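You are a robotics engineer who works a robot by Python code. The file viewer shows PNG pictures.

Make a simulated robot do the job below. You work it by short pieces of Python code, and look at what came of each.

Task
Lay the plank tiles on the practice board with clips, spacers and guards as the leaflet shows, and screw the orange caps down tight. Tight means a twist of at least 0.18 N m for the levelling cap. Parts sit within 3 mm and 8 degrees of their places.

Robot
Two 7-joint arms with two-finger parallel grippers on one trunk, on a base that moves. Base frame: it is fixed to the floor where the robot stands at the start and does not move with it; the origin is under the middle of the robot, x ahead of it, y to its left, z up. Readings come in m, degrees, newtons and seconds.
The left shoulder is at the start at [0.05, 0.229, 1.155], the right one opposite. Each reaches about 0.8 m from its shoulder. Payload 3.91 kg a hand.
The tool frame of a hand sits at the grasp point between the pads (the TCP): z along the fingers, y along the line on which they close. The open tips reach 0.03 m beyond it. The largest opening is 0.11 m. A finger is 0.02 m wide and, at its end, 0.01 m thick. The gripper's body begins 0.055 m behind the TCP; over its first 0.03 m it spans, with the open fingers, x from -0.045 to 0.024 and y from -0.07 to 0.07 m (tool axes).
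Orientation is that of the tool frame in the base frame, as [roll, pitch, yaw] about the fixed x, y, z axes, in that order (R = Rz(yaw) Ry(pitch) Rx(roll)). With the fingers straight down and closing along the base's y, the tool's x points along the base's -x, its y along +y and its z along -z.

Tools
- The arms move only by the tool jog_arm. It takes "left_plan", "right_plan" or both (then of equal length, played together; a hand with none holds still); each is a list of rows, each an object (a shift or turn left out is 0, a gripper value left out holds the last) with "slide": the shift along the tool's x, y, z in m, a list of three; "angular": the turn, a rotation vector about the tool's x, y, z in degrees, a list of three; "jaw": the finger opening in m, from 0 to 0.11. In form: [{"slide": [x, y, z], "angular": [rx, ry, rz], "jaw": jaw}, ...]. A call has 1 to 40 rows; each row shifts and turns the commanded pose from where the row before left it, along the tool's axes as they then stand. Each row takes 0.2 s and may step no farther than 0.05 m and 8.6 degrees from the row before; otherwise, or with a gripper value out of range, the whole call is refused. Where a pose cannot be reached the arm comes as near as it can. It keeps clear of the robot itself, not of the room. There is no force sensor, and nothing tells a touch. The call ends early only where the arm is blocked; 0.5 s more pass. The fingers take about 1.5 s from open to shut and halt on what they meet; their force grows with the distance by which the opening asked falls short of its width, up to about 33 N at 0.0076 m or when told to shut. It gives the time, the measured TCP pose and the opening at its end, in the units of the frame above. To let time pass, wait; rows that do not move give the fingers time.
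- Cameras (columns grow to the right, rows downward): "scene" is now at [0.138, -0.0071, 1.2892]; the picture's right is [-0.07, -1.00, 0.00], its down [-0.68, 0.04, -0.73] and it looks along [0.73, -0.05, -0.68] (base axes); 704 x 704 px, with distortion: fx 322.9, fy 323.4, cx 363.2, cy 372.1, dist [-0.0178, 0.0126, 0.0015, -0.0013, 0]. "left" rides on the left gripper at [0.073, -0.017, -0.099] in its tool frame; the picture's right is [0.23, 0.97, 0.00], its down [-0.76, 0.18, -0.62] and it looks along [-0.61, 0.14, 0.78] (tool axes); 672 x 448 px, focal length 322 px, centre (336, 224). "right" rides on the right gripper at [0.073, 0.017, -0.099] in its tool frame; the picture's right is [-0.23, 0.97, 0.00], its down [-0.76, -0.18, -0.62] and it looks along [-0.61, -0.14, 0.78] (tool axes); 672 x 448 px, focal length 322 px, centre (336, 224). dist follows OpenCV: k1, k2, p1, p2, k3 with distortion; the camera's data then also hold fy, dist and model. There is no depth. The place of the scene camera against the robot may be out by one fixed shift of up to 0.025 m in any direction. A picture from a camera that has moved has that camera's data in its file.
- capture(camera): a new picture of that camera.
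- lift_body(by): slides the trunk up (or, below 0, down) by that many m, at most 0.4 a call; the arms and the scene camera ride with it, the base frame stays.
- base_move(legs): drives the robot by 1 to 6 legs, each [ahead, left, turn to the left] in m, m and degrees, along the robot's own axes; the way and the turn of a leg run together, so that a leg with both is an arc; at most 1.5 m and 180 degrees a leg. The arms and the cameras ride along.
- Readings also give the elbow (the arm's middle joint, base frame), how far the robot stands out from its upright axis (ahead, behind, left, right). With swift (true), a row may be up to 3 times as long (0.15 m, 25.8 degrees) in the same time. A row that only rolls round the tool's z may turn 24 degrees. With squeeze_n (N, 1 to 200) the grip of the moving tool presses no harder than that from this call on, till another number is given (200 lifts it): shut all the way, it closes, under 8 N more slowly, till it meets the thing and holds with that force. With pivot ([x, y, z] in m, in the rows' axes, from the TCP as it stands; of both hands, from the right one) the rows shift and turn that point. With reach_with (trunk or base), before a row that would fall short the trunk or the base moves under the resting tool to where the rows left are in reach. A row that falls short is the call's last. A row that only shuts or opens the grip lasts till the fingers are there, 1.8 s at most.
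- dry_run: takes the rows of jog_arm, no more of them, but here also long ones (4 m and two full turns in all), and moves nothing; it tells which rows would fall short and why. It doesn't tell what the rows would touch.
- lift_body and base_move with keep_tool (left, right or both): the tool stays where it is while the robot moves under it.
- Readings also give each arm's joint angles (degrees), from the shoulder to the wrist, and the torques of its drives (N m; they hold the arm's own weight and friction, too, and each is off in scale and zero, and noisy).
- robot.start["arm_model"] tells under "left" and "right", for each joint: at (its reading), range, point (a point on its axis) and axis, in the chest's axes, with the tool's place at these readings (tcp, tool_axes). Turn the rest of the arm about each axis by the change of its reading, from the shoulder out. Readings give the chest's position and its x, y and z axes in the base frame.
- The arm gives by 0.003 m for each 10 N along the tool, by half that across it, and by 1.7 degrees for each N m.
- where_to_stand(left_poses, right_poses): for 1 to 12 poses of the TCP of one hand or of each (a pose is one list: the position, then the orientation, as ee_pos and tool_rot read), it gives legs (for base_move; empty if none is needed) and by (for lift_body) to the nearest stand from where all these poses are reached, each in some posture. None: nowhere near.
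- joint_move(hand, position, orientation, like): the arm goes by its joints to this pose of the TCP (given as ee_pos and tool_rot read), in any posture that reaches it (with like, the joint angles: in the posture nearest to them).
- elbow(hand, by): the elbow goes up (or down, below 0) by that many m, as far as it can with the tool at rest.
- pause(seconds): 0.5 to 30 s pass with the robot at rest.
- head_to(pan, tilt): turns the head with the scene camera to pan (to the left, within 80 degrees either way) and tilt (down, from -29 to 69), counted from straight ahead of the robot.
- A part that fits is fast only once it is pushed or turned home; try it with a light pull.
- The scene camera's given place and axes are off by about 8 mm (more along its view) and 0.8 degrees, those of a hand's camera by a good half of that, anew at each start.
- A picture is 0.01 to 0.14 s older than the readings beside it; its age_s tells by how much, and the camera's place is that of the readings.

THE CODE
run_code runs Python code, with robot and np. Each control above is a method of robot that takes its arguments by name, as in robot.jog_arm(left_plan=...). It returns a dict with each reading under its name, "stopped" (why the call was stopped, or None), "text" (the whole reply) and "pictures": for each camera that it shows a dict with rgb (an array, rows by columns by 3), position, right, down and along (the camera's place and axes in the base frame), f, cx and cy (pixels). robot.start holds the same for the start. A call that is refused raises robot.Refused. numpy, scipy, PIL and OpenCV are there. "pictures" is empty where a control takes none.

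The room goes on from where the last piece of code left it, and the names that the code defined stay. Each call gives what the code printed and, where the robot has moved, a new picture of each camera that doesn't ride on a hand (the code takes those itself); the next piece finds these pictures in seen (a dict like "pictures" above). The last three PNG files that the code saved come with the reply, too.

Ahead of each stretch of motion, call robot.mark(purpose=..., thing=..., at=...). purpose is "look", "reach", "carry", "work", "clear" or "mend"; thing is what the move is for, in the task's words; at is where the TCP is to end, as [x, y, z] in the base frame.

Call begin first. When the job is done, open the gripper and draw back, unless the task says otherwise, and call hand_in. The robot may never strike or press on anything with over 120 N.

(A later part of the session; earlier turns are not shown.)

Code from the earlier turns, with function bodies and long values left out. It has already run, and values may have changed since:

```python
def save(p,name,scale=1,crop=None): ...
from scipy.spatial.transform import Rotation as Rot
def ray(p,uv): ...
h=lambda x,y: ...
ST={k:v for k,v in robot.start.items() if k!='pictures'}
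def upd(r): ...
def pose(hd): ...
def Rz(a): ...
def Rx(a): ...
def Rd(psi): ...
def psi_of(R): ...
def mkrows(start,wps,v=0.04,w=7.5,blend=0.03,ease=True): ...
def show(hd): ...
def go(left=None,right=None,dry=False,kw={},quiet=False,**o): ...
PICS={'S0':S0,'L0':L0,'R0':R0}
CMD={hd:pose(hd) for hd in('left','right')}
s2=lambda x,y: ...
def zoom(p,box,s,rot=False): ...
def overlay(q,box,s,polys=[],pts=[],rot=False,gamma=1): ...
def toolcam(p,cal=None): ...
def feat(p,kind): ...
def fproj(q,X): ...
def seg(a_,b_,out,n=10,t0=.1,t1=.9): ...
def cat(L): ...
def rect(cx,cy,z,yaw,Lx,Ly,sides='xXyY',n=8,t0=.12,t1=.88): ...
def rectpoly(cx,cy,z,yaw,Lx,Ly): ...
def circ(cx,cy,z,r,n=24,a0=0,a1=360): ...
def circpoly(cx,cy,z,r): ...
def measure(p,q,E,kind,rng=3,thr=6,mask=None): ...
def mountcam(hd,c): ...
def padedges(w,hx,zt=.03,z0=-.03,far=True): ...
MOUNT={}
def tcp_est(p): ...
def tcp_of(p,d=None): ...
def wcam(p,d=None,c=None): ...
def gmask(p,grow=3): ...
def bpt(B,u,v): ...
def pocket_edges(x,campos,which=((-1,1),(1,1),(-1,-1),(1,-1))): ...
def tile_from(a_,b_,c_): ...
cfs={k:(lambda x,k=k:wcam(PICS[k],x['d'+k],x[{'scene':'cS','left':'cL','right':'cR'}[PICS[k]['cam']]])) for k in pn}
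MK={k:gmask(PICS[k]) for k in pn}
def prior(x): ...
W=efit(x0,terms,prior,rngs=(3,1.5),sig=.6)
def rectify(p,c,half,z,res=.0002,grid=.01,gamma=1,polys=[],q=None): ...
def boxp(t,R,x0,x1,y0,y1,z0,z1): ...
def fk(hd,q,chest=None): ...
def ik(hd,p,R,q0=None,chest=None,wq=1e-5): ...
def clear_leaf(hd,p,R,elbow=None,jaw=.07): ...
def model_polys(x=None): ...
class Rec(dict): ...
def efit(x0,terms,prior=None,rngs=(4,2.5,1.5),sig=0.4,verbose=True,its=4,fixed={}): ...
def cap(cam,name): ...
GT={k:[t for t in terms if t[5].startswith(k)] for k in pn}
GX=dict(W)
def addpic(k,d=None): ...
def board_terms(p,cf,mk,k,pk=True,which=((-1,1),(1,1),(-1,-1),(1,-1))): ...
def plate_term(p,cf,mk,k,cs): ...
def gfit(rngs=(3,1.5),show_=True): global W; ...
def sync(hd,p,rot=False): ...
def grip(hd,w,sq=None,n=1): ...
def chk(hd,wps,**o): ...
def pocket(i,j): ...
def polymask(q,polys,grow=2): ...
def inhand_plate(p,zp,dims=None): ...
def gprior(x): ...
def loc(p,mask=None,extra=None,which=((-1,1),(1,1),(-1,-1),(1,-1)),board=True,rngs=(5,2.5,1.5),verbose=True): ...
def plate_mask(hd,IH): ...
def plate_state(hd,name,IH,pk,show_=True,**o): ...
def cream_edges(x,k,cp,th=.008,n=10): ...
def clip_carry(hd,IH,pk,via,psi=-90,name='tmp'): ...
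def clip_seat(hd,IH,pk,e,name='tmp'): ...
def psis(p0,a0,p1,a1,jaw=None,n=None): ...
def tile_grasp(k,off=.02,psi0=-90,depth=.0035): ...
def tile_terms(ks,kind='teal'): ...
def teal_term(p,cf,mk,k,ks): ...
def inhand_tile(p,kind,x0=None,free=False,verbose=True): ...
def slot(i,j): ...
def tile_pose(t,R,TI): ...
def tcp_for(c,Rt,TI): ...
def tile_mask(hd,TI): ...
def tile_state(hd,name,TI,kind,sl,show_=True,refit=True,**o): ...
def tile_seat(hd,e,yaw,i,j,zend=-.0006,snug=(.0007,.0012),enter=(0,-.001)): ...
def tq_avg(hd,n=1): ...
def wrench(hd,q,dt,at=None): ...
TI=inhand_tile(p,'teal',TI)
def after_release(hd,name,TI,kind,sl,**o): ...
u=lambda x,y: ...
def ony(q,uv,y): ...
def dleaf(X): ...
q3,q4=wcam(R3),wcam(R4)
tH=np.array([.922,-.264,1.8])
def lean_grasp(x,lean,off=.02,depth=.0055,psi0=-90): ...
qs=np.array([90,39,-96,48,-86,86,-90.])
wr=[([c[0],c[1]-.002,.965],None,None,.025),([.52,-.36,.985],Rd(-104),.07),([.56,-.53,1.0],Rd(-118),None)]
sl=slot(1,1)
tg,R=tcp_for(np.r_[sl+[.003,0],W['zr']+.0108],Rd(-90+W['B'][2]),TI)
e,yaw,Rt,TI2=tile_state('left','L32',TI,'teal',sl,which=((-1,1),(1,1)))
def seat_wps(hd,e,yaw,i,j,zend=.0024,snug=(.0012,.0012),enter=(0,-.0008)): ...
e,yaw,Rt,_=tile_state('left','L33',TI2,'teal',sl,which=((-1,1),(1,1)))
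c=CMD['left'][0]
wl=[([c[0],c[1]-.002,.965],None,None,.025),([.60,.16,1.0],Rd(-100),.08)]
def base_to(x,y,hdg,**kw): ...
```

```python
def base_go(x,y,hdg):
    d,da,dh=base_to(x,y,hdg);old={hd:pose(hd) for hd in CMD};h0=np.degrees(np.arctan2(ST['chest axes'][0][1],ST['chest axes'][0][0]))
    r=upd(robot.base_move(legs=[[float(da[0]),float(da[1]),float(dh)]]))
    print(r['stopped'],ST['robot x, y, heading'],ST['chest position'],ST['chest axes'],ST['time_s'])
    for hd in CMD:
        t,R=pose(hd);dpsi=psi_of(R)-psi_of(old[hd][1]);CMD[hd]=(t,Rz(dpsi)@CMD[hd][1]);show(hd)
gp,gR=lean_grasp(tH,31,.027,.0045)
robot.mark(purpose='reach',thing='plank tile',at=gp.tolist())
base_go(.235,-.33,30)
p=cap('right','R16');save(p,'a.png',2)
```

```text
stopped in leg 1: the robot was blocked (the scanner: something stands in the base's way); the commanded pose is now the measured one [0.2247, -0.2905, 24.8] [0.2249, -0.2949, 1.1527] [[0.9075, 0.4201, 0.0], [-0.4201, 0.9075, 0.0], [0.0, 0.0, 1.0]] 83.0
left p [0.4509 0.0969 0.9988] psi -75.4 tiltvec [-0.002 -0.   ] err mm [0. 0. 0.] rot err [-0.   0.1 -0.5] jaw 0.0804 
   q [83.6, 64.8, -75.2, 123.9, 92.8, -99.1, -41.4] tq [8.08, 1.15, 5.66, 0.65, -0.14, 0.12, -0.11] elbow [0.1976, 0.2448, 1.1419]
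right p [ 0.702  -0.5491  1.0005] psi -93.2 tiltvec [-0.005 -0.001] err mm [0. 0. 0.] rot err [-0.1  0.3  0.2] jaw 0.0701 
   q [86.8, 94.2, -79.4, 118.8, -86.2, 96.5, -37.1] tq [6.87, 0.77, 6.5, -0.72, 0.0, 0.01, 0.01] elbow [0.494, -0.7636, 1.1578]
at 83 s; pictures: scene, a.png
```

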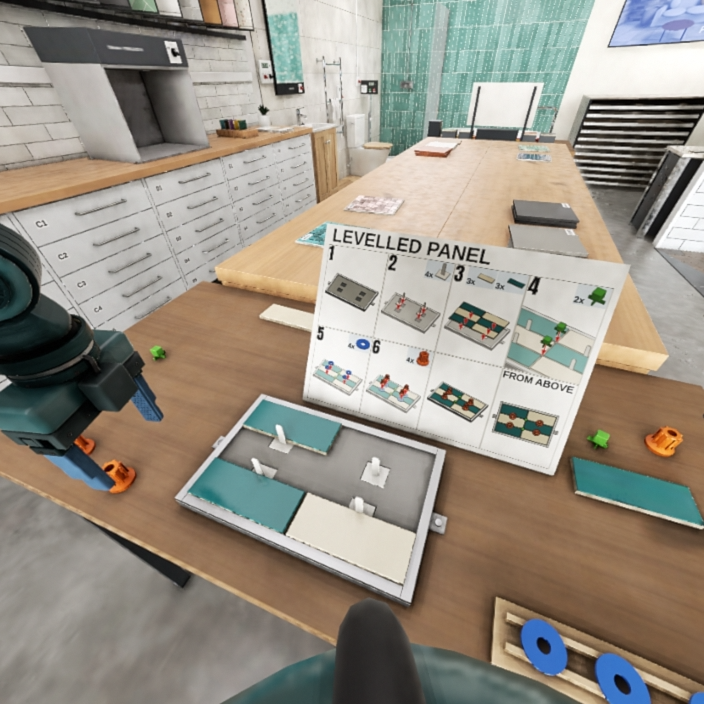

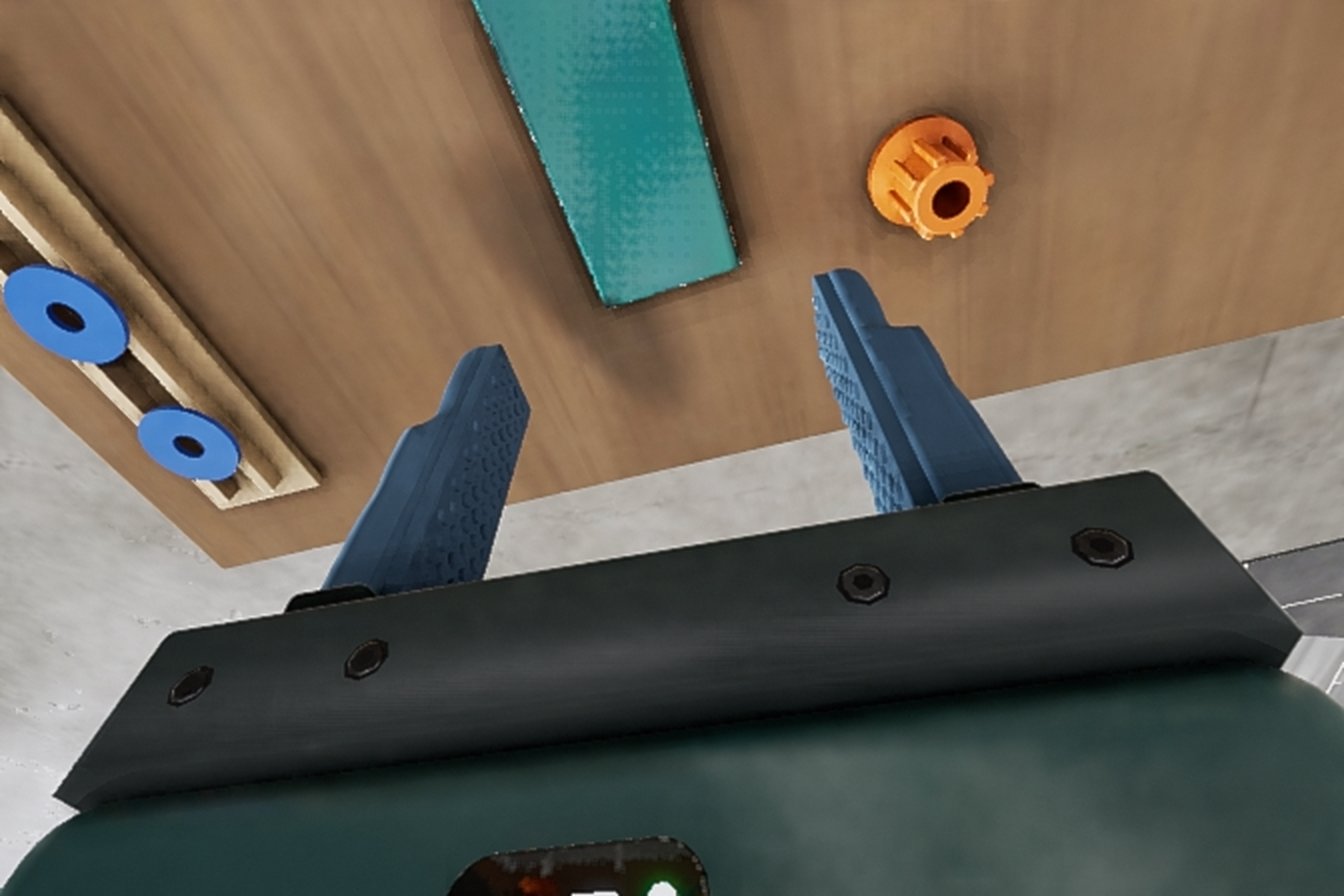

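```python
for lean in(30,34,38,42):
    p,R=lean_grasp(tH,lean,.027,.0045);q,e=ik('right',p,R,qs);el=fk('right',q)[2][3]
    print(lean,p,q.round(0),round(e,4),el.round(3),clear_leaf('right',p,R,el))
gp,gR=lean_grasp(tH,37,.027,.0045)
wr=[([.84,-.54,.975],Rz(1.8)@Rx(22)@Rd(-90),None),([.915,-.49,.94],gR,None),(gp+[0,-.03,.03],gR,None,.03)]
chk('right',wr);rows,ps=mkrows(CMD['right'],wr);q=None
for p_,R_ in ps+[(gp,gR)]:
    q,e=ik('right',p_,R_,q);el=fk('right',q)[2][3];print(p_,q.round(0),el.round(3),clear_leaf('right',p_,R_,el))
go(right=wr+[(gp,gR,None)],dry=True);print(ST['trunk travel left (down, up)'],ST['stands out'])
```

```text
30 [ 0.9231 -0.2978  0.8824] [ 77.  38. -84.  46. -68.  67. -67.] 0.0 [ 0.667 -0.537  1.096] [ 0.011  0.092  0.056 -0.004]
34 [ 0.9231 -0.2999  0.8819] [ 75.  39. -82.  46. -65.  66. -70.] 0.0 [ 0.664 -0.544  1.09 ] [0.011 0.092 0.058 0.007]
38 [ 0.9232 -0.302   0.8812] [ 73.  40. -80.  46. -62.  65. -73.] 0.0 [ 0.662 -0.55   1.084] [0.011 0.092 0.06  0.017]
42 [ 0.9233 -0.304   0.8803] [ 71.  41. -78.  45. -59.  65. -76.] 0.0 [ 0.659 -0.555  1.077] [0.011 0.092 0.063 0.027]
right 13 rows; leaflet clearance 0.019, ik err 0.0000 q end [ 75.  45. -79.  51. -63.  69. -71.]
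[ 0.7205 -0.5479  0.9971] [ 86.  93. -80. 115. -85.  94. -40.] [ 0.502 -0.761  1.156] [0.123 0.075 0.128 0.151]
[ 0.7575 -0.5454  0.9902] [ 85.  90. -81. 105. -82.  89. -48.] [ 0.517 -0.753  1.154] [0.124 0.064 0.12  0.144]
[ 0.7945 -0.543   0.9834] [ 84.  85. -81.  95. -78.  85. -56.] [ 0.536 -0.742  1.151] [0.119 0.063 0.12  0.146]
[ 0.8307 -0.5388  0.9759] [ 83.  81. -81.  83. -73.  82. -65.] [ 0.557 -0.727  1.147] [0.119 0.072 0.127 0.153]
[ 0.8625 -0.525   0.9645] [ 80.  75. -81.  73. -67.  80. -72.] [ 0.581 -0.706  1.139] [0.119 0.082 0.131 0.157]
[ 0.8918 -0.5055  0.9508] [ 78.  68. -79.  62. -62.  79. -78.] [ 0.604 -0.681  1.128] [0.122 0.095 0.136 0.16 ]
[ 0.9118 -0.482   0.9399] [ 76.  62. -78.  53. -58.  78. -82.] [ 0.622 -0.655  1.117] [0.119 0.104 0.137 0.153]
[ 0.9167 -0.4565  0.9339] [ 76.  59. -78.  52. -59.  77. -80.] [ 0.63  -0.642  1.113] [0.106 0.096 0.123 0.132]
[ 0.9182 -0.4287  0.9289] [ 76.  57. -79.  53. -60.  74. -78.] [ 0.636 -0.631  1.11 ] [0.083 0.09  0.108 0.109]
[ 0.9196 -0.4009  0.9239] [ 76.  54. -79.  53. -60.  72. -75.] [ 0.642 -0.617  1.107] [0.057 0.09  0.097 0.087]
[ 0.921  -0.3731  0.9189] [ 76.  51. -80.  53. -61.  71. -74.] [ 0.649 -0.602  1.104] [0.033 0.094 0.085 0.066]
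[ 0.9225 -0.3453  0.9139] [ 76.  47. -80.  52. -62.  69. -72.] [ 0.655 -0.585  1.101] [0.022 0.098 0.074 0.045]
[ 0.9232 -0.3314  0.9114] [ 76.  46. -80.  51. -62.  68. -71.] [ 0.658 -0.575  1.1  ] [0.019 0.099 0.07  0.034]
[ 0.9232 -0.3014  0.8814] [ 74.  40. -81.  46. -63.  65. -72.] [ 0.662 -0.549  1.086] [0.011 0.092 0.06  0.015]
14 rows: every row is in reach
[-0.373, 0.13] [0.428, 0.295, 0.566, 0.599]
at 83 s; pictures: scene
```

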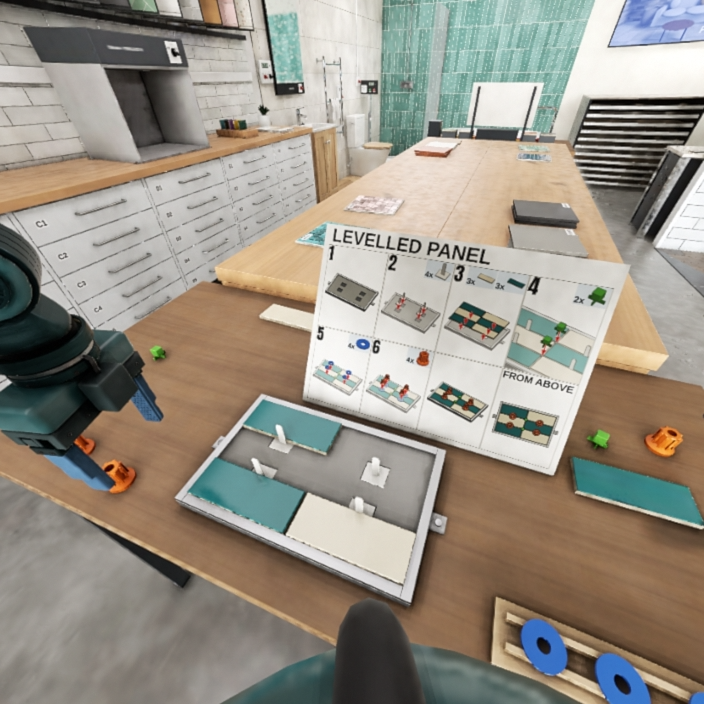

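```python
go(right=wr)
t,R=pose('right');print(clear_leaf('right',t,R,ST['right_elbow']))
p=cap('right','R17');overlay(wcam(p),(0,0,672,448),2,[rectpoly(tH[0],tH[1],W['zt'],tH[2],*W['tdim'])]).save('a.png')
```

```text
right p [ 0.9206 -0.3299  0.912 ] psi -88.2 tiltvec [-0.022  0.599] err mm [-2.6  1.5  0.6] rot err [-0.2  0.2  0.1] jaw 0.0701 
   q [77.1, 45.9, -82.3, 51.3, -61.2, 68.0, -70.9] tq [21.47, 2.85, 5.8, 0.7, 0.55, -0.2, 0.05] elbow [0.6581, -0.576, 1.1021]
t 85.9 chest [0.2242, -0.2923, 1.1502]
[0.017 0.097 0.067 0.032]
at 86 s; pictures: scene, a.png
```

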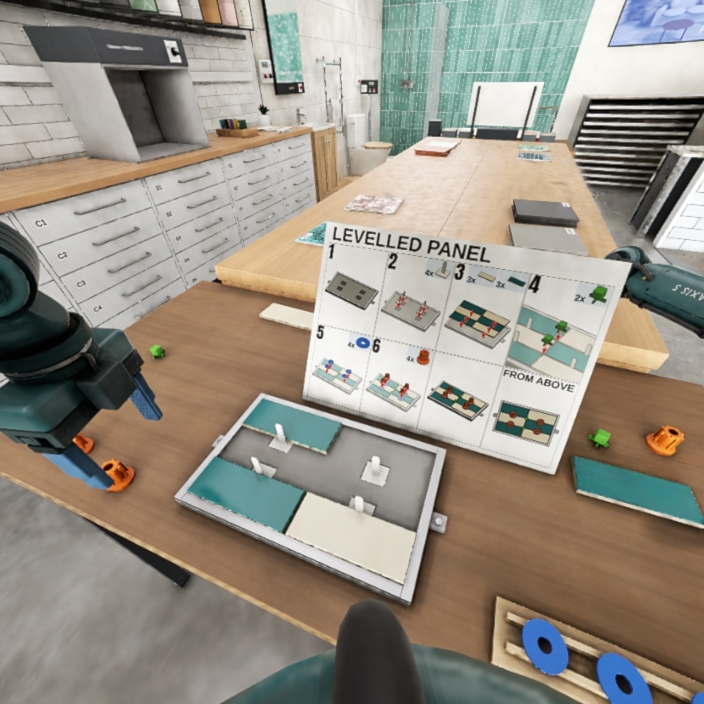

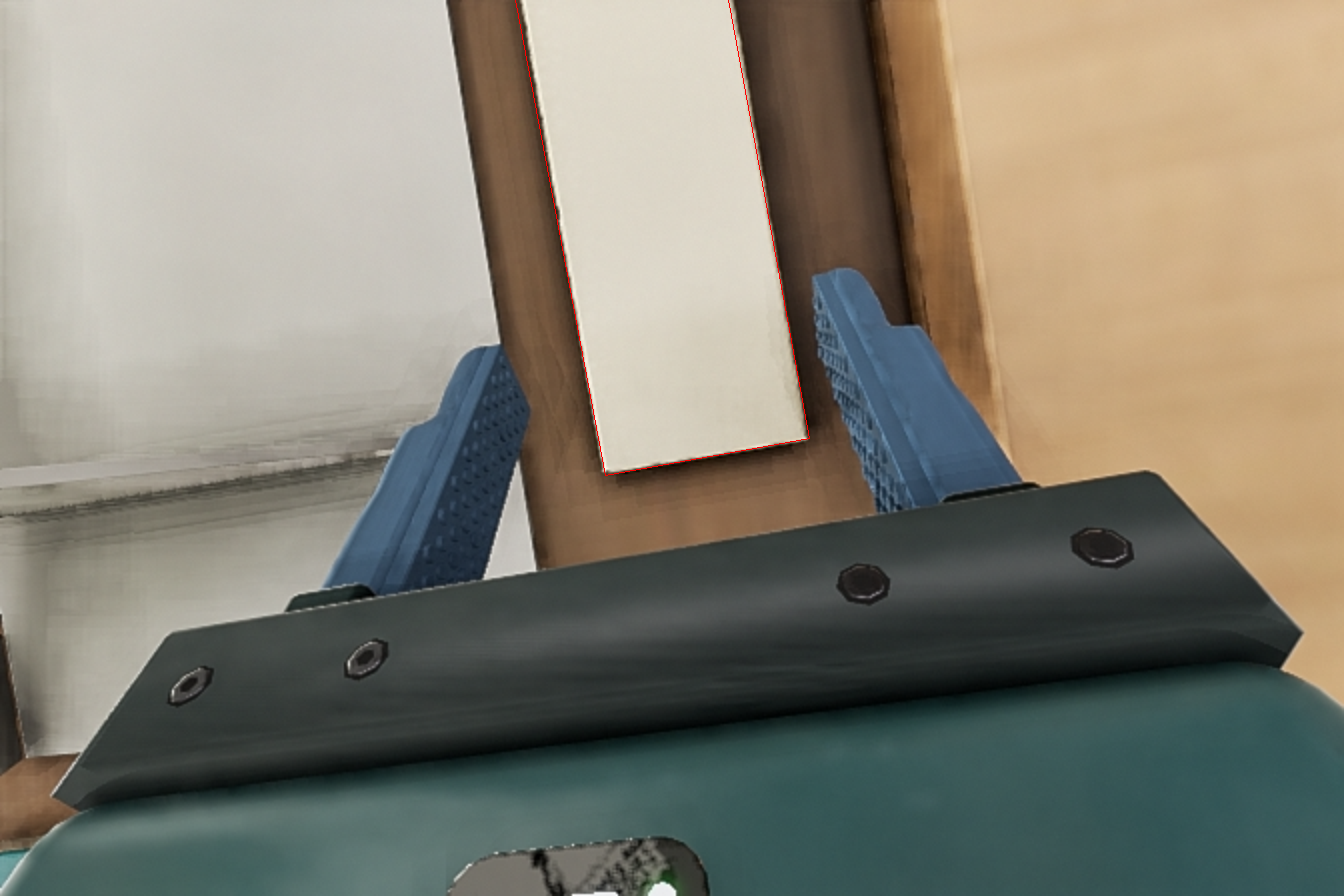

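```python
def line_x(obs):
    A=[];b_=[]
    for q,uv in obs:
        o,v=ray(q,uv);n=np.array([v[2],-v[0]]);n/=np.linalg.norm(n);A.append(n);b_.append(n@o[[0,2]])
    return np.linalg.lstsq(np.array(A),np.array(b_),rcond=None)[0]
q17=wcam(R17)
print('2nd table top edge x,z',line_x([(q17,h(945,2)),(q17,h(1008,450)),(q3,h(45,0)),(q3,h(288,605)),(q4,h(0,232)),(q4,h(203,620))]))
GX['tH']=tH.copy();p,cf,mk=addpic('R17');GT['R17']=[]
for k in('R17','R3','R4'):
    cp=np.array(PICS[k]['position']);GT[k].append((PICS[k],cfs[k],lambda x,cp=cp:cream_edges(x,'tH',cp,n=20),'B',MK[k],k+'tH'))
gfit(show_=False);tH=W['tH'];print(tH,W['dR17']*1e3,efit.sd['dR17']*1e3,W['zt']);sync('right',R17)
gp,gR=lean_grasp(tH,37,.027,.0048);print(gp)
```

```text
2nd table top edge x,z [0.9884 0.8984]
7.471503257751465
[ 0.923  -0.2637  0.9948] [ 0.5432  0.0095  0.1707  0.0352 -0.0664 -0.0168] [0.4795 0.7999 0.3918 1.1858 1.1968 1.1957] 0.8562070097405219
sync right [-1.04  2.52 -0.07] [-0.22  0.08  0.1 ]
[ 0.9236 -0.3011  0.8811]
at 86 s; pictures: none, as the robot has not moved
```

```python
go(right=[(gp+[0,-.004,.008],gR,None,.018),(gp,gR,.068,.008)],blend=.004)
def TI_from(t,R,x,z=None):
    Rt=Rd(x[2]-90);return np.r_[R.T@(np.r_[x[:2],W['zt'] if z is None else z]-t),Rot.from_matrix(R.T@Rt).as_rotvec()]
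p=cap('right','R18');t,R=loc(p,board=False,extra=tile_terms(['tH'],'B'));print('tcp-target',(t-gp)*1e3,'low corner depth',(W['zt']-(t+R@[-.0095,0,.03])[2])*1e3)
TIR=TI_from(t,R,tH);print(TIR);print(clear_leaf('right',t,R,ST['right_elbow']))
overlay(wcam(p),(0,0,672,330),2,[rectpoly(tH[0],tH[1],W['zt'],tH[2],*W['tdim'])]).save('a.png')
```

```text
right p [ 0.9245 -0.3019  0.8814] psi -89.1 tiltvec [-0.015  0.602] err mm [ 0.9 -0.8  0.3] rot err [-0.   0.2  0.1] jaw 0.0687 
   q [74.4, 40.7, -82.3, 46.6, -61.4, 64.9, -71.7] tq [21.64, 3.5, 5.32, 1.26, 0.56, -0.15, 0.04] elbow [0.6624, -0.5489, 1.0847]
t 87.0 chest [0.2243, -0.2922, 1.1502]
fit tH:46/0.28
d [-0.6587 -0.0114 -0.3348 -0.654   0.0148  0.1883] sd [0.0631 0.9999 0.1635 1.4133 1.498  0.7606]
tcp-target [ 0.4545  0.4033 -0.4783] low corner depth 5.300619012970853
[ 0.015  -0.0003  0.0418 -0.0053 -0.6436  0.001 ]
[0.012 0.094 0.06  0.014]
at 87 s; pictures: scene, a.png
```

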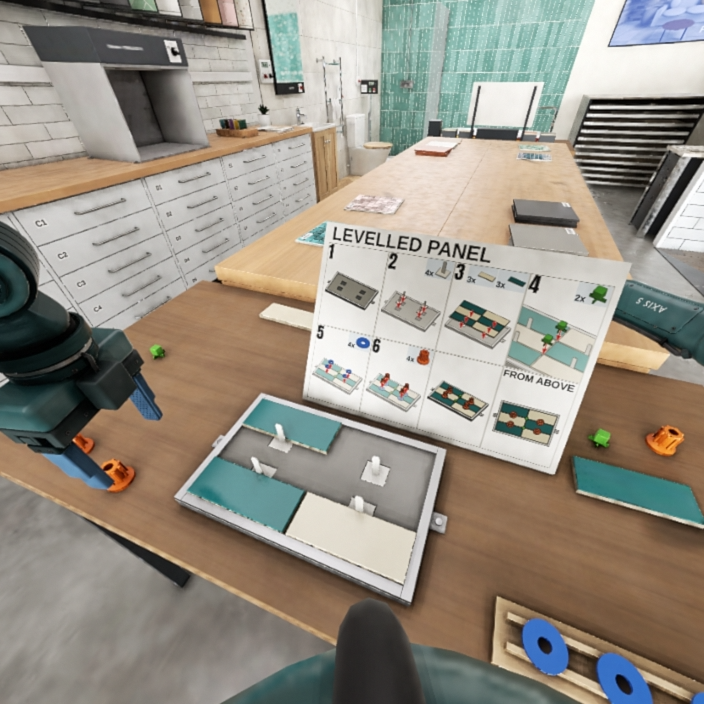

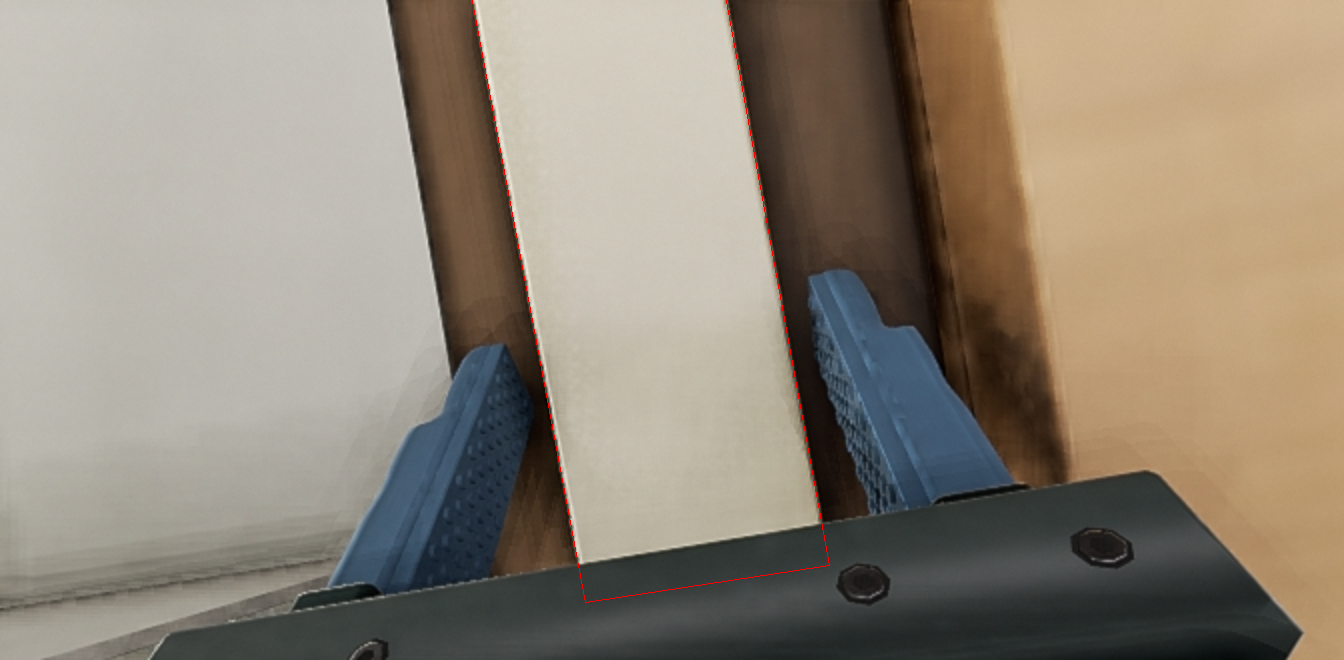

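```python
c=CMD['right'][0]
go(right=[(c+[-.0003,0,.0006],None,None,.003)],quiet=True);grip('right',0)
p=cap('right','R19');t,R=loc(p,board=False,extra=tile_terms(['tH'],'B'));t[1]=tcp_of(R18)[0][1];print('depth',(W['zt']-(t+R@[-.0095,0,.03])[2])*1e3)
TIR=TI_from(t,R,tH);TIR[1]=0;print(TIR)
c=CMD['right'][0]
wr=[(c+[0,-.004,.014],None,None,.012),([c[0]-.003,-.40,.915],None,None,.025)]
assert chk('right',wr,blend=.008)>.008
robot.mark(purpose='carry',thing='plank tile',at=[.61,-.2,.9])
go(right=wr,blend=.008)
p=cap('right','R20')
def tile_poly_tool(TI,dz=0): return rectpoly(0,0,dz,0,W['tdim'][1],W['tdim'][0])@Rot.from_rotvec(TI[3:]).as_matrix().T+TI[:3]
def tcam(p): q=mountcam(p['cam'],MOUNT[p['cam']]);q['rgb']=p['rgb'];return q
T2=inhand_tile(R19,'B',TIR,free=True);T3=inhand_tile(R20,'B',TIR,free=True)
overlay(tcam(p),(0,0,672,330),2,[tile_poly_tool(TIR)]).save('a.png')
```

```text
right jaw 0.0575 t 88.5
fit tH:32/0.18
d [-0.5295 -0.0092  0.0106 -0.0004  0.0339  1.5211] sd [0.0773 0.9999 0.1922 1.4376 1.498  0.9139]
depth 4.80663890533084
[ 0.0147  0.      0.0422 -0.0044 -0.6444  0.0019]
right 7 rows; leaflet clearance 0.012, ik err 0.0000 q end [ 76.  54. -81.  53. -59.  71. -76.]
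right p [ 0.9209 -0.402   0.9152] psi -89.1 tiltvec [-0.015  0.599] err mm [ 0.6 -2.   0.2] rot err [-0.2  0.2  0.1] jaw 0.0575 
   q [75.3, 54.0, -79.9, 53.2, -60.0, 71.6, -75.6] tq [20.41, 4.36, 6.4, 1.37, 0.83, -0.22, 0.06] elbow [0.6434, -0.6177, 1.1016]
t 90.4 chest [0.2244, -0.2923, 1.1501]
fit 0:37/0.21
tile in hand [14.4574 -0.1989 42.3051] [ -0.3148 -36.5509   0.2431]
fit 0:36/0.14
tile in hand [15.0352 -0.1138 41.96  ] [ -0.2605 -36.9466   0.2209]
at 90 s; pictures: scene, a.png
```

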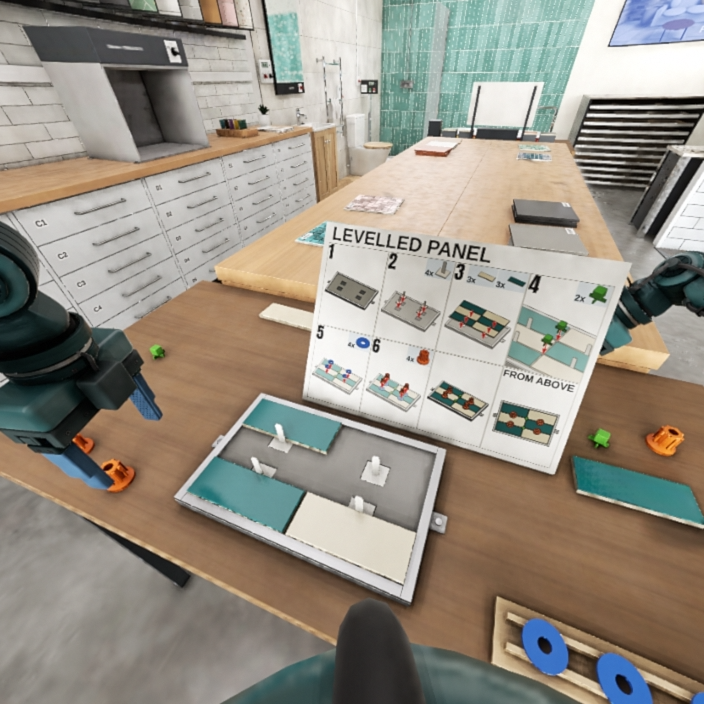

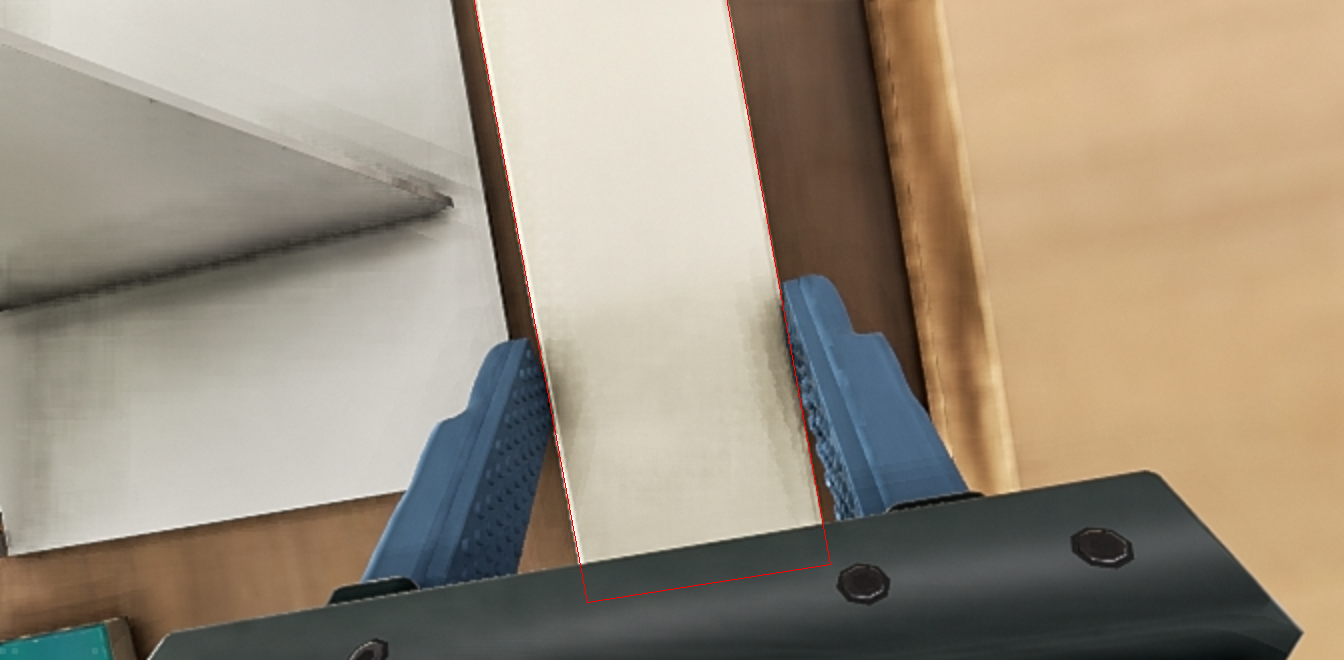

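```python
sl=slot(1,-1);c=CMD['right'][0];tg,R=tcp_for(np.r_[sl+[.003,0],W['zr']+.0125],Rd(-90+W['B'][2]),TIR)
wr=[([.905,-.565,.95],None,None,.035),([.63,-.56,.965],R,None),([.612,-.33,.965],R,None),([tg[0],tg[1],.955],R,None,.035),(tg,None,None,.018)]
assert chk('right',wr,blend=.05)>.012
rows,ps=mkrows(CMD['right'],wr,blend=.05);print('tile clearance',min(dleaf(p_+tile_poly_tool(TIR,dz)@R_.T).min() for p_,R_ in ps for dz in(0,.008)))
go(right=wr,blend=.05,dry=True)
go(right=wr,blend=.05)
e,yaw,Rt,_=tile_state('right','R21',TIR,'B',sl,which=((1,-1),(-1,-1)),refit=False)
cap('scene','S6');c_=np.r_[sl,W['zb']+.008]+e
overlay(wcam(S6),(270,390,470,540),6,model_polys()[:1]+[rectpoly(*c_,yaw,*W['tdim'])]).save('b.png')
```

```text
right 25 rows; leaflet clearance 0.025, ik err 0.0000 q end [  68.   53.  -85.  126. -114.   51.   10.]
tile clearance 0.03594949341330158
25 rows: every row is in reach
right p [ 0.6132 -0.2017  0.9044] psi -89.9 tiltvec [-0.015  0.6  ] err mm [ 0.4 -2.5 -1.3] rot err [-0.   0.4  0.5] jaw 0.0575 
   q [62.5, 52.6, -79.0, 126.0, -113.8, 54.0, 7.5] tq [14.8, 1.83, 7.03, 3.37, -0.12, -0.58, 0.05] elbow [0.6327, -0.6149, 1.0606]
t 95.7 chest [0.2258, -0.2934, 1.1506]
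fit out:12/0.17 pk:13/0.68
d [ 0.1179 -1.5613  0.1887 -0.9963  0.5858 -0.5377] sd [0.1336 0.1552 0.2339 1.1687 1.3059 1.1821]
R21 tile - slot mm [ 3.39 -3.32  8.08] yaw 0.45 normal [-0.0068 -0.003 ] true-cmd [ 0.85 -3.24 -1.  ] tq [14.8, 1.83, 7.03, 3.37, -0.12, -0.58, 0.05] jaw 0.0575
at 96 s; pictures: scene, a.png, b.png
```

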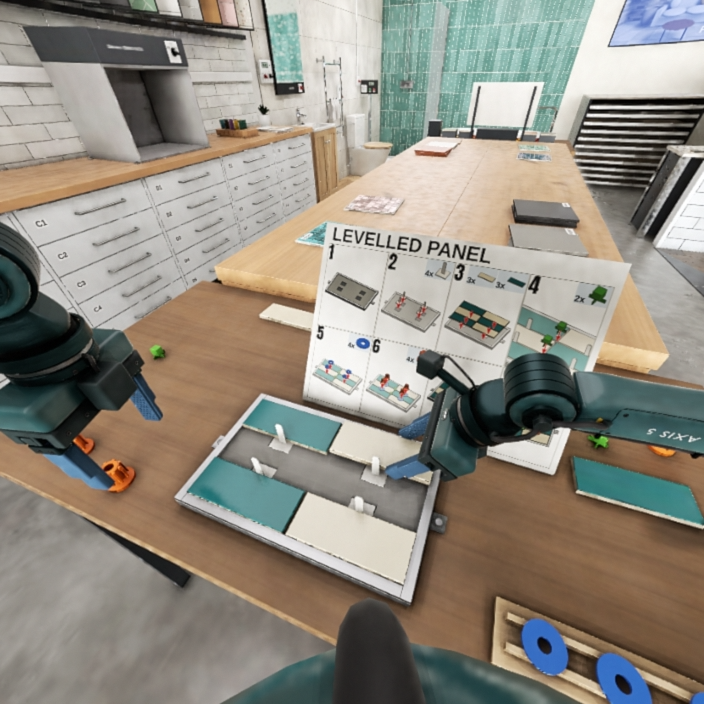

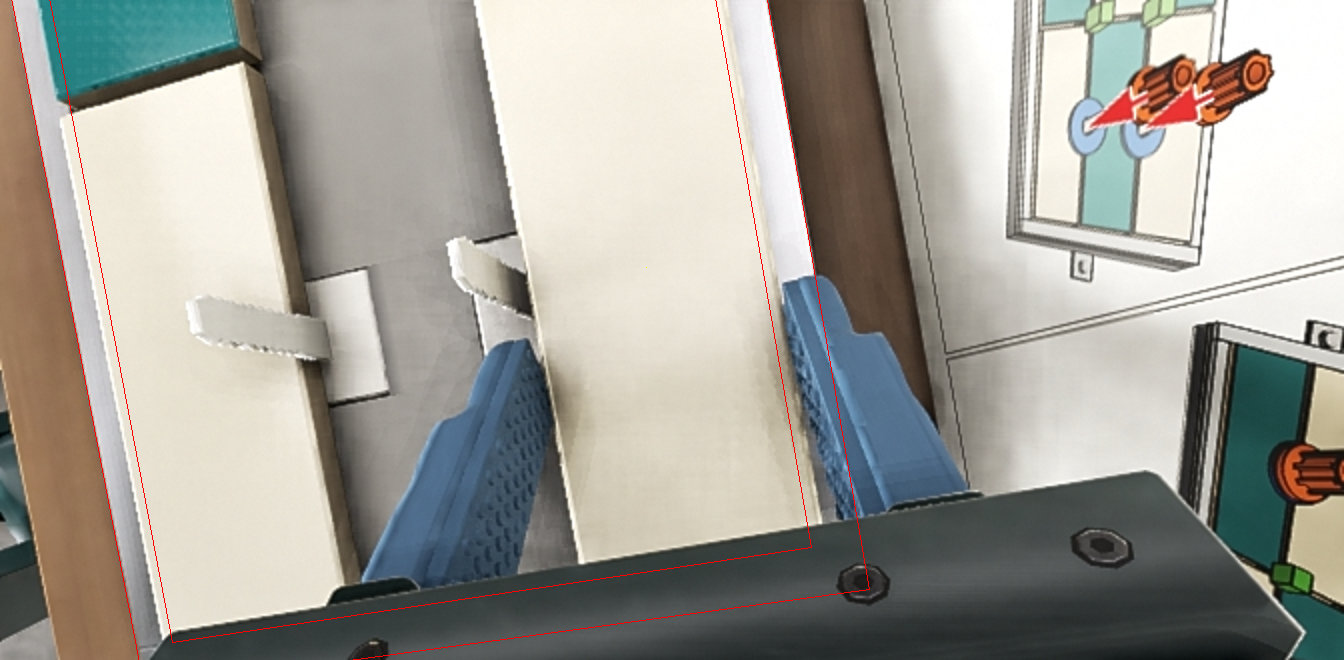

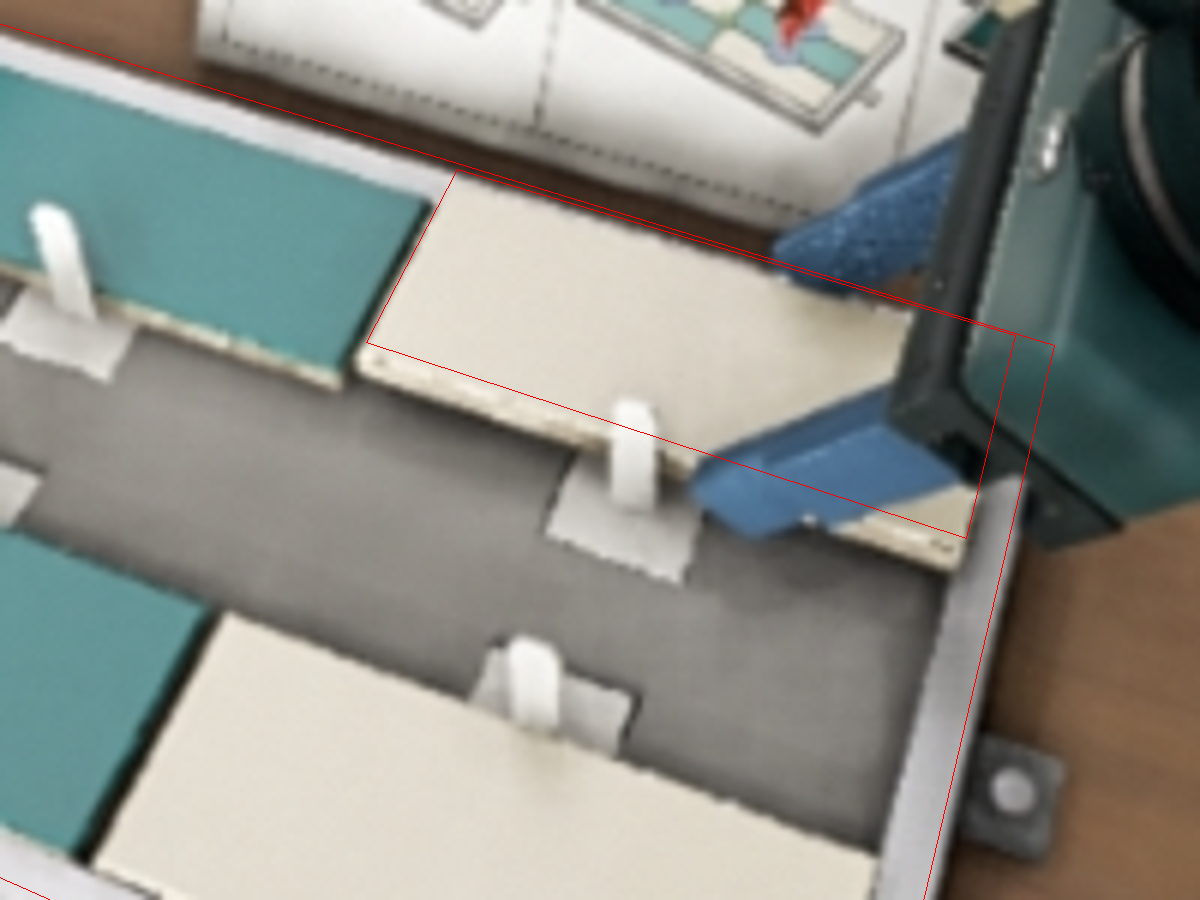

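```python
LAID={'NL':(-1,1,'teal'),'NR':(-1,-1,'B'),'FL':(1,1,'teal')}
for k,(i,j,_) in LAID.items(): GX['s'+k]=np.r_[slot(i,j),W['B'][2]]
def blade_mask(q,grow=3,top=.914):
    return polymask(q,[np.r_[rectpoly(*pocket(i,j),W['zb'],0,.004,.013),rectpoly(*pocket(i,j),top,0,.004,.013)] for i in(1,-1) for j in(1,-1)],grow)
def laid_terms(p,cf,mk,k,which=None):
    T=[]
    for n,(i,j,kind) in LAID.items():
        if which and n not in which: continue
        sides='xXyY' if kind=='teal' else ''.join(s_ for s_ in'xXyY' if s_ not in({1:'X',-1:'x',0:'-'}[i],{1:'Y',-1:'y'}[j]))
        T.append((p,cf,lambda x,n=n,sides=sides:rect(*x['s'+n][:2],x['zb']+.008,x['s'+n][2],*x['tdim'],sides,n=14,t0=.05,t1=.95),kind,mk,k+n))
    return T
def outer_term(p,cf,mk,k): return (p,cf,lambda x:rect(*x['B'][:2],x['zr'],x['B'][2],*x['outer'],n=24,t0=.03,t1=.97),'B',mk,k+'out')
held=[np.r_[rectpoly(*c_,yaw,.058,.15),rectpoly(*(c_-[0,0,.008]),yaw,.058,.15)]]
for k,extra in(('S5',None),('S6',held),('R21',held),('L34',None),('L28',None),('R15',None)):
    p,cf,mk=addpic(k,PICS[k].get('dd'));q=wcam(p);mk=mk|blade_mask(q)
    if extra: mk=mk|polymask(q,extra,3)
    if k=='S6': mk[350:485,385:]=True
    GT[k]=[outer_term(p,cf,mk,k)]+laid_terms(p,cf,mk,k,{'L28':['NL'],'R15':['NR']}.get(k))
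    if k[0]!='S':
        cp=np.array(p['position']);tm=polymask(q,[np.r_[rectpoly(*GX['s'+n][:2],.8716,0,.058,.15),rectpoly(*GX['s'+n][:2],.8636,0,.058,.15)] for n in LAID if not(k in('L28','R15') and n=='FL')],3)
        GT[k].append((p,cf,lambda x,cp=cp:pocket_edges(x,cp),'dark',mk|tm,k+'pk',1.0))
gfit(show_=False)
for n in LAID: print(n,(W['s'+n]-np.r_[slot(*LAID[n][:2]),0])*[1e3,1e3,1],efit.sd['s'+n]*[1e3,1e3,1])
print(W['dR21']*1e3,W['dS6']*1e3,W['B'],W['zb'],W['zr'])
t,R=tcp_of(R21);c_,Rt=tile_pose(t,R,TIR);print('hand cam',(c_-np.r_[sl,W['zb']+.008])*1e3,psi_of(Rt))
q=wcam(S6);mk=blade_mask(q);mk[400:482,383:]=True
x=efit({'c':c_.copy()},[(S6,lambda x:q,lambda x:rect(*x['c'],psi_of(Rt)+90,*W['tdim'],'YX',n=20),'B',mk)],lambda x:(x['c']-c_)/[.0005,.003,.0004]);print('scene',(x['c']-np.r_[sl,W['zb']+.008])*1e3)
overlay(q,(310,405,450,505),10,model_polys()[:1]+[rectpoly(*x['c'],psi_of(Rt)+90,*W['tdim']),rectpoly(*(x['c']-[0,0,.008]),psi_of(Rt)+90,*W['tdim'])]+[rectpoly(*W['s'+n][:2],W['zb']+.008,W['s'+n][2],*W['tdim']) for n in LAID],[efit.M[0]]).save('b.png')
```

```text
7.938055753707886
NL [-0.9302  0.5369 -0.049 ] [0.2126 0.2337 0.0677]
NR [-0.4519 -0.5326  0.1935] [0.2241 0.2529 0.0944]
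FL [ 0.184   0.6074 -0.0305] [0.2171 0.2368 0.0839]
[ 0.0112 -1.3884  0.4184 -0.9698  0.1792 -0.6821] [ 2.1205  0.9774 -0.3467  0.4265 -1.8097  0.1543] [ 0.5488 -0.0858 -0.062 ] 0.8638540775819415 0.8685517018402502
hand cam [ 3.2974 -3.1477  8.0593] -89.63527546514322
fit 0:27/0.09
scene [ 4.2968 -1.4392  8.5329]
at 96 s; pictures: b.png
```

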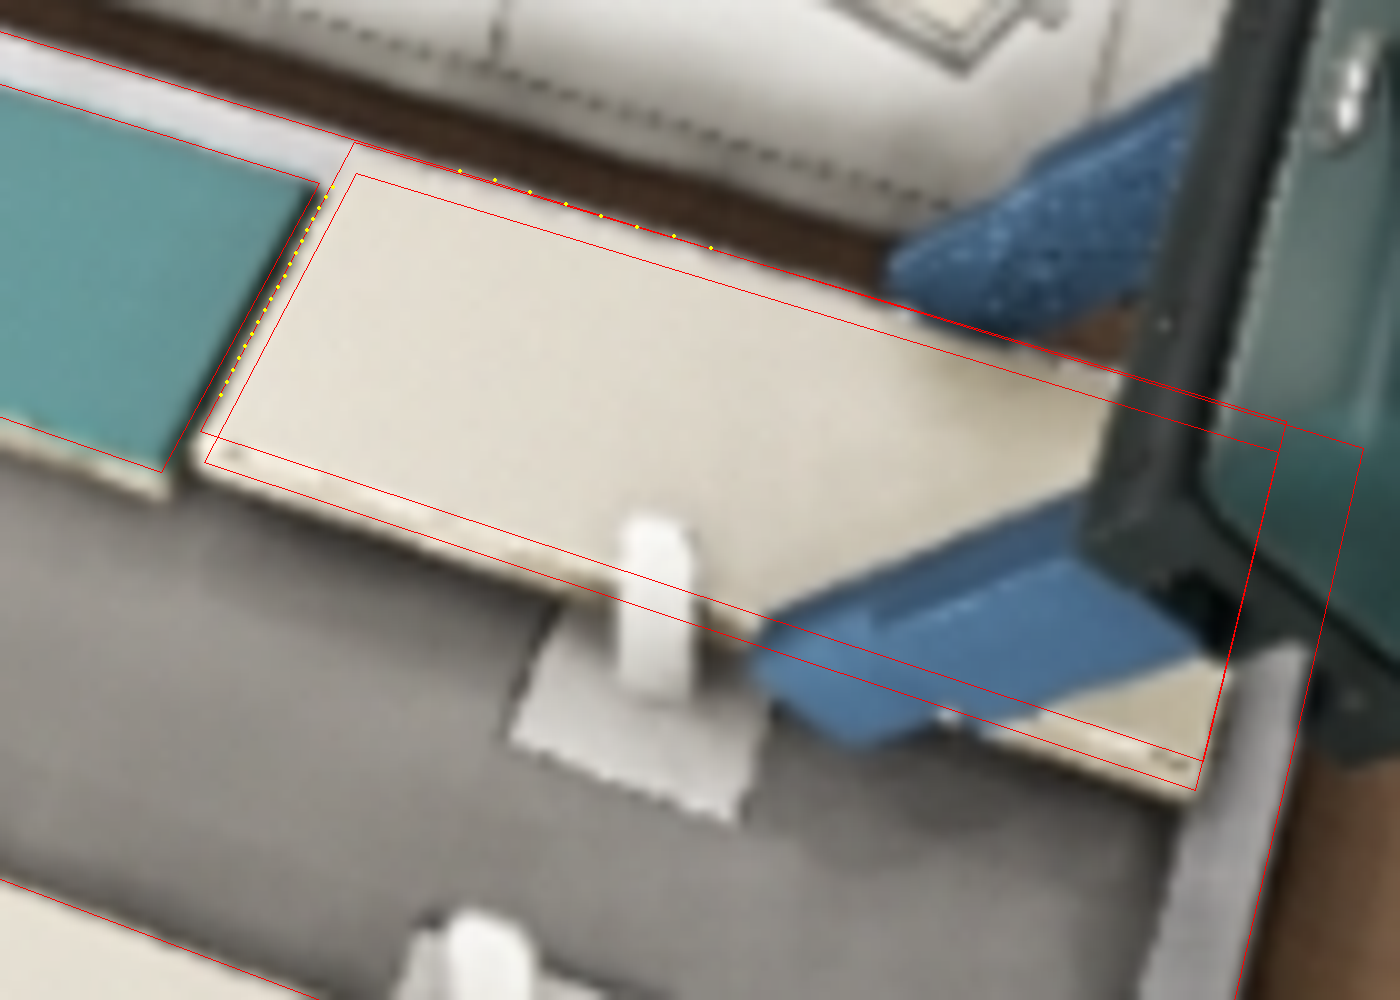

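```python
def seat_wps(hd,e,yaw,i,j,zend=.0024,snug=(.0012,.0012),enter=(0,-.0008),pivot=None):
    c,R=CMD[hd];R2=Rz(-yaw)@R;b_=c-e
    if pivot is not None: b_=b_+R@pivot-R2@pivot
    en=np.array([i*enter[0],j*enter[1],0]);sn=np.array([i*snug[0],j*snug[1],0])
    return [(b_+en+[0,0,.0065],R2,None,.0025),(b_+en+[0,0,zend+.0002],R2,None,.002),(b_+[sn[0],en[1]*.3,zend],R2,None,.0015),(b_+sn+[0,0,zend],R2,None,.0015)]
def loc2(p,held=None,verbose=True,pk=True):
    cf=lambda x:wcam(p,x['d']);q=wcam(p,np.zeros(6));mk=gmask(p)|blade_mask(q,4)
    if held is not None: mk=mk|held
    T=[outer_term(p,cf,mk,'')]+laid_terms(p,cf,mk,'')
    if pk:
        cp=np.array(p['position']);tm=polymask(q,[np.r_[rectpoly(*W['s'+n][:2],.8716,0,.058,.15),rectpoly(*W['s'+n][:2],.8636,0,.058,.15)] for n in LAID],4)
        T.append((p,cf,lambda x:pocket_edges(x,cp),'dark',mk|tm,'pk',1.0))
    x=efit({'d':np.zeros(6)},T,lambda x:x['d']/np.array([.001]*3+[.0015]*3),rngs=(4,2.5,1.5),fixed=W,verbose=verbose);p['dd']=x['d']
    if verbose: print('d',x['d']*1e3,'sd',efit.sd['d'][:3]*1e3)
    return tcp_of(p)
def laid_polys(): return model_polys()[:1]+[rectpoly(*W['s'+n][:2],W['zb']+.008,W['s'+n][2],*W['tdim']) for n in LAID]
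def tile_state2(hd,name,TI,sl):
    p=cap(hd,name);t,R=loc2(p,tile_mask(hd,TI));c,Rt=tile_pose(t,R,TI);e=c-np.r_[sl,W['zb']+.008];yaw=(psi_of(Rt)-W['B'][2])%180-90
    print(name,'tile - slot mm',(e*1e3).round(2),'yaw %.2f'%yaw,'normal',Rt[:2,2].round(4),'true-cmd',((t-CMD[hd][0])*1e3).round(2),'tq',ST[hd+'_joint torques'],'jaw',ST[hd+'_gripper_width'])
    overlay(wcam(p),(0,0,672,330),2,laid_polys()).save('a.png');return e,yaw,Rt
TIR[:3]+=Rot.from_rotvec(TIR[3:]).as_matrix()@[.00065,0,0]
e=np.array([.0033,-.0025,.00806])
go(right=seat_wps('right',e,.37,1,-1,zend=.0031,snug=(.001,.0014),enter=(0,-.001),pivot=TIR[:3]),blend=0,quiet=True)
e,yaw,Rt=tile_state2('right','R22',TIR,sl);print(wrench('right',R22['q'],np.array(R22['tq'])-R21['tq']))
cap('scene','S7');zoom(S7,(310,405,450,505),8).save('b.png')
```

```text
fit out:17/0.16 NL:17/0.11 NR:25/0.08 pk:7/0.79
d [-0.1811 -1.3773  0.9054 -0.0958  0.1351  0.2838] sd [0.103  0.184  0.1676]
R22 tile - slot mm [ 0.5  -1.51  4.54] yaw -0.03 normal [-0.0053 -0.0041] true-cmd [ 0.17 -3.15  0.71] tq [13.41, 3.38, 6.32, 2.83, 0.0, -0.34, 0.04] jaw 0.0575
(array([-1.21,  4.9 ,  2.46, -0.93, -0.31, -0.23]), array([0.98, 1.92, 0.94, 0.35, 0.19, 0.16]))
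at 97 s; pictures: scene, a.png, b.png
```

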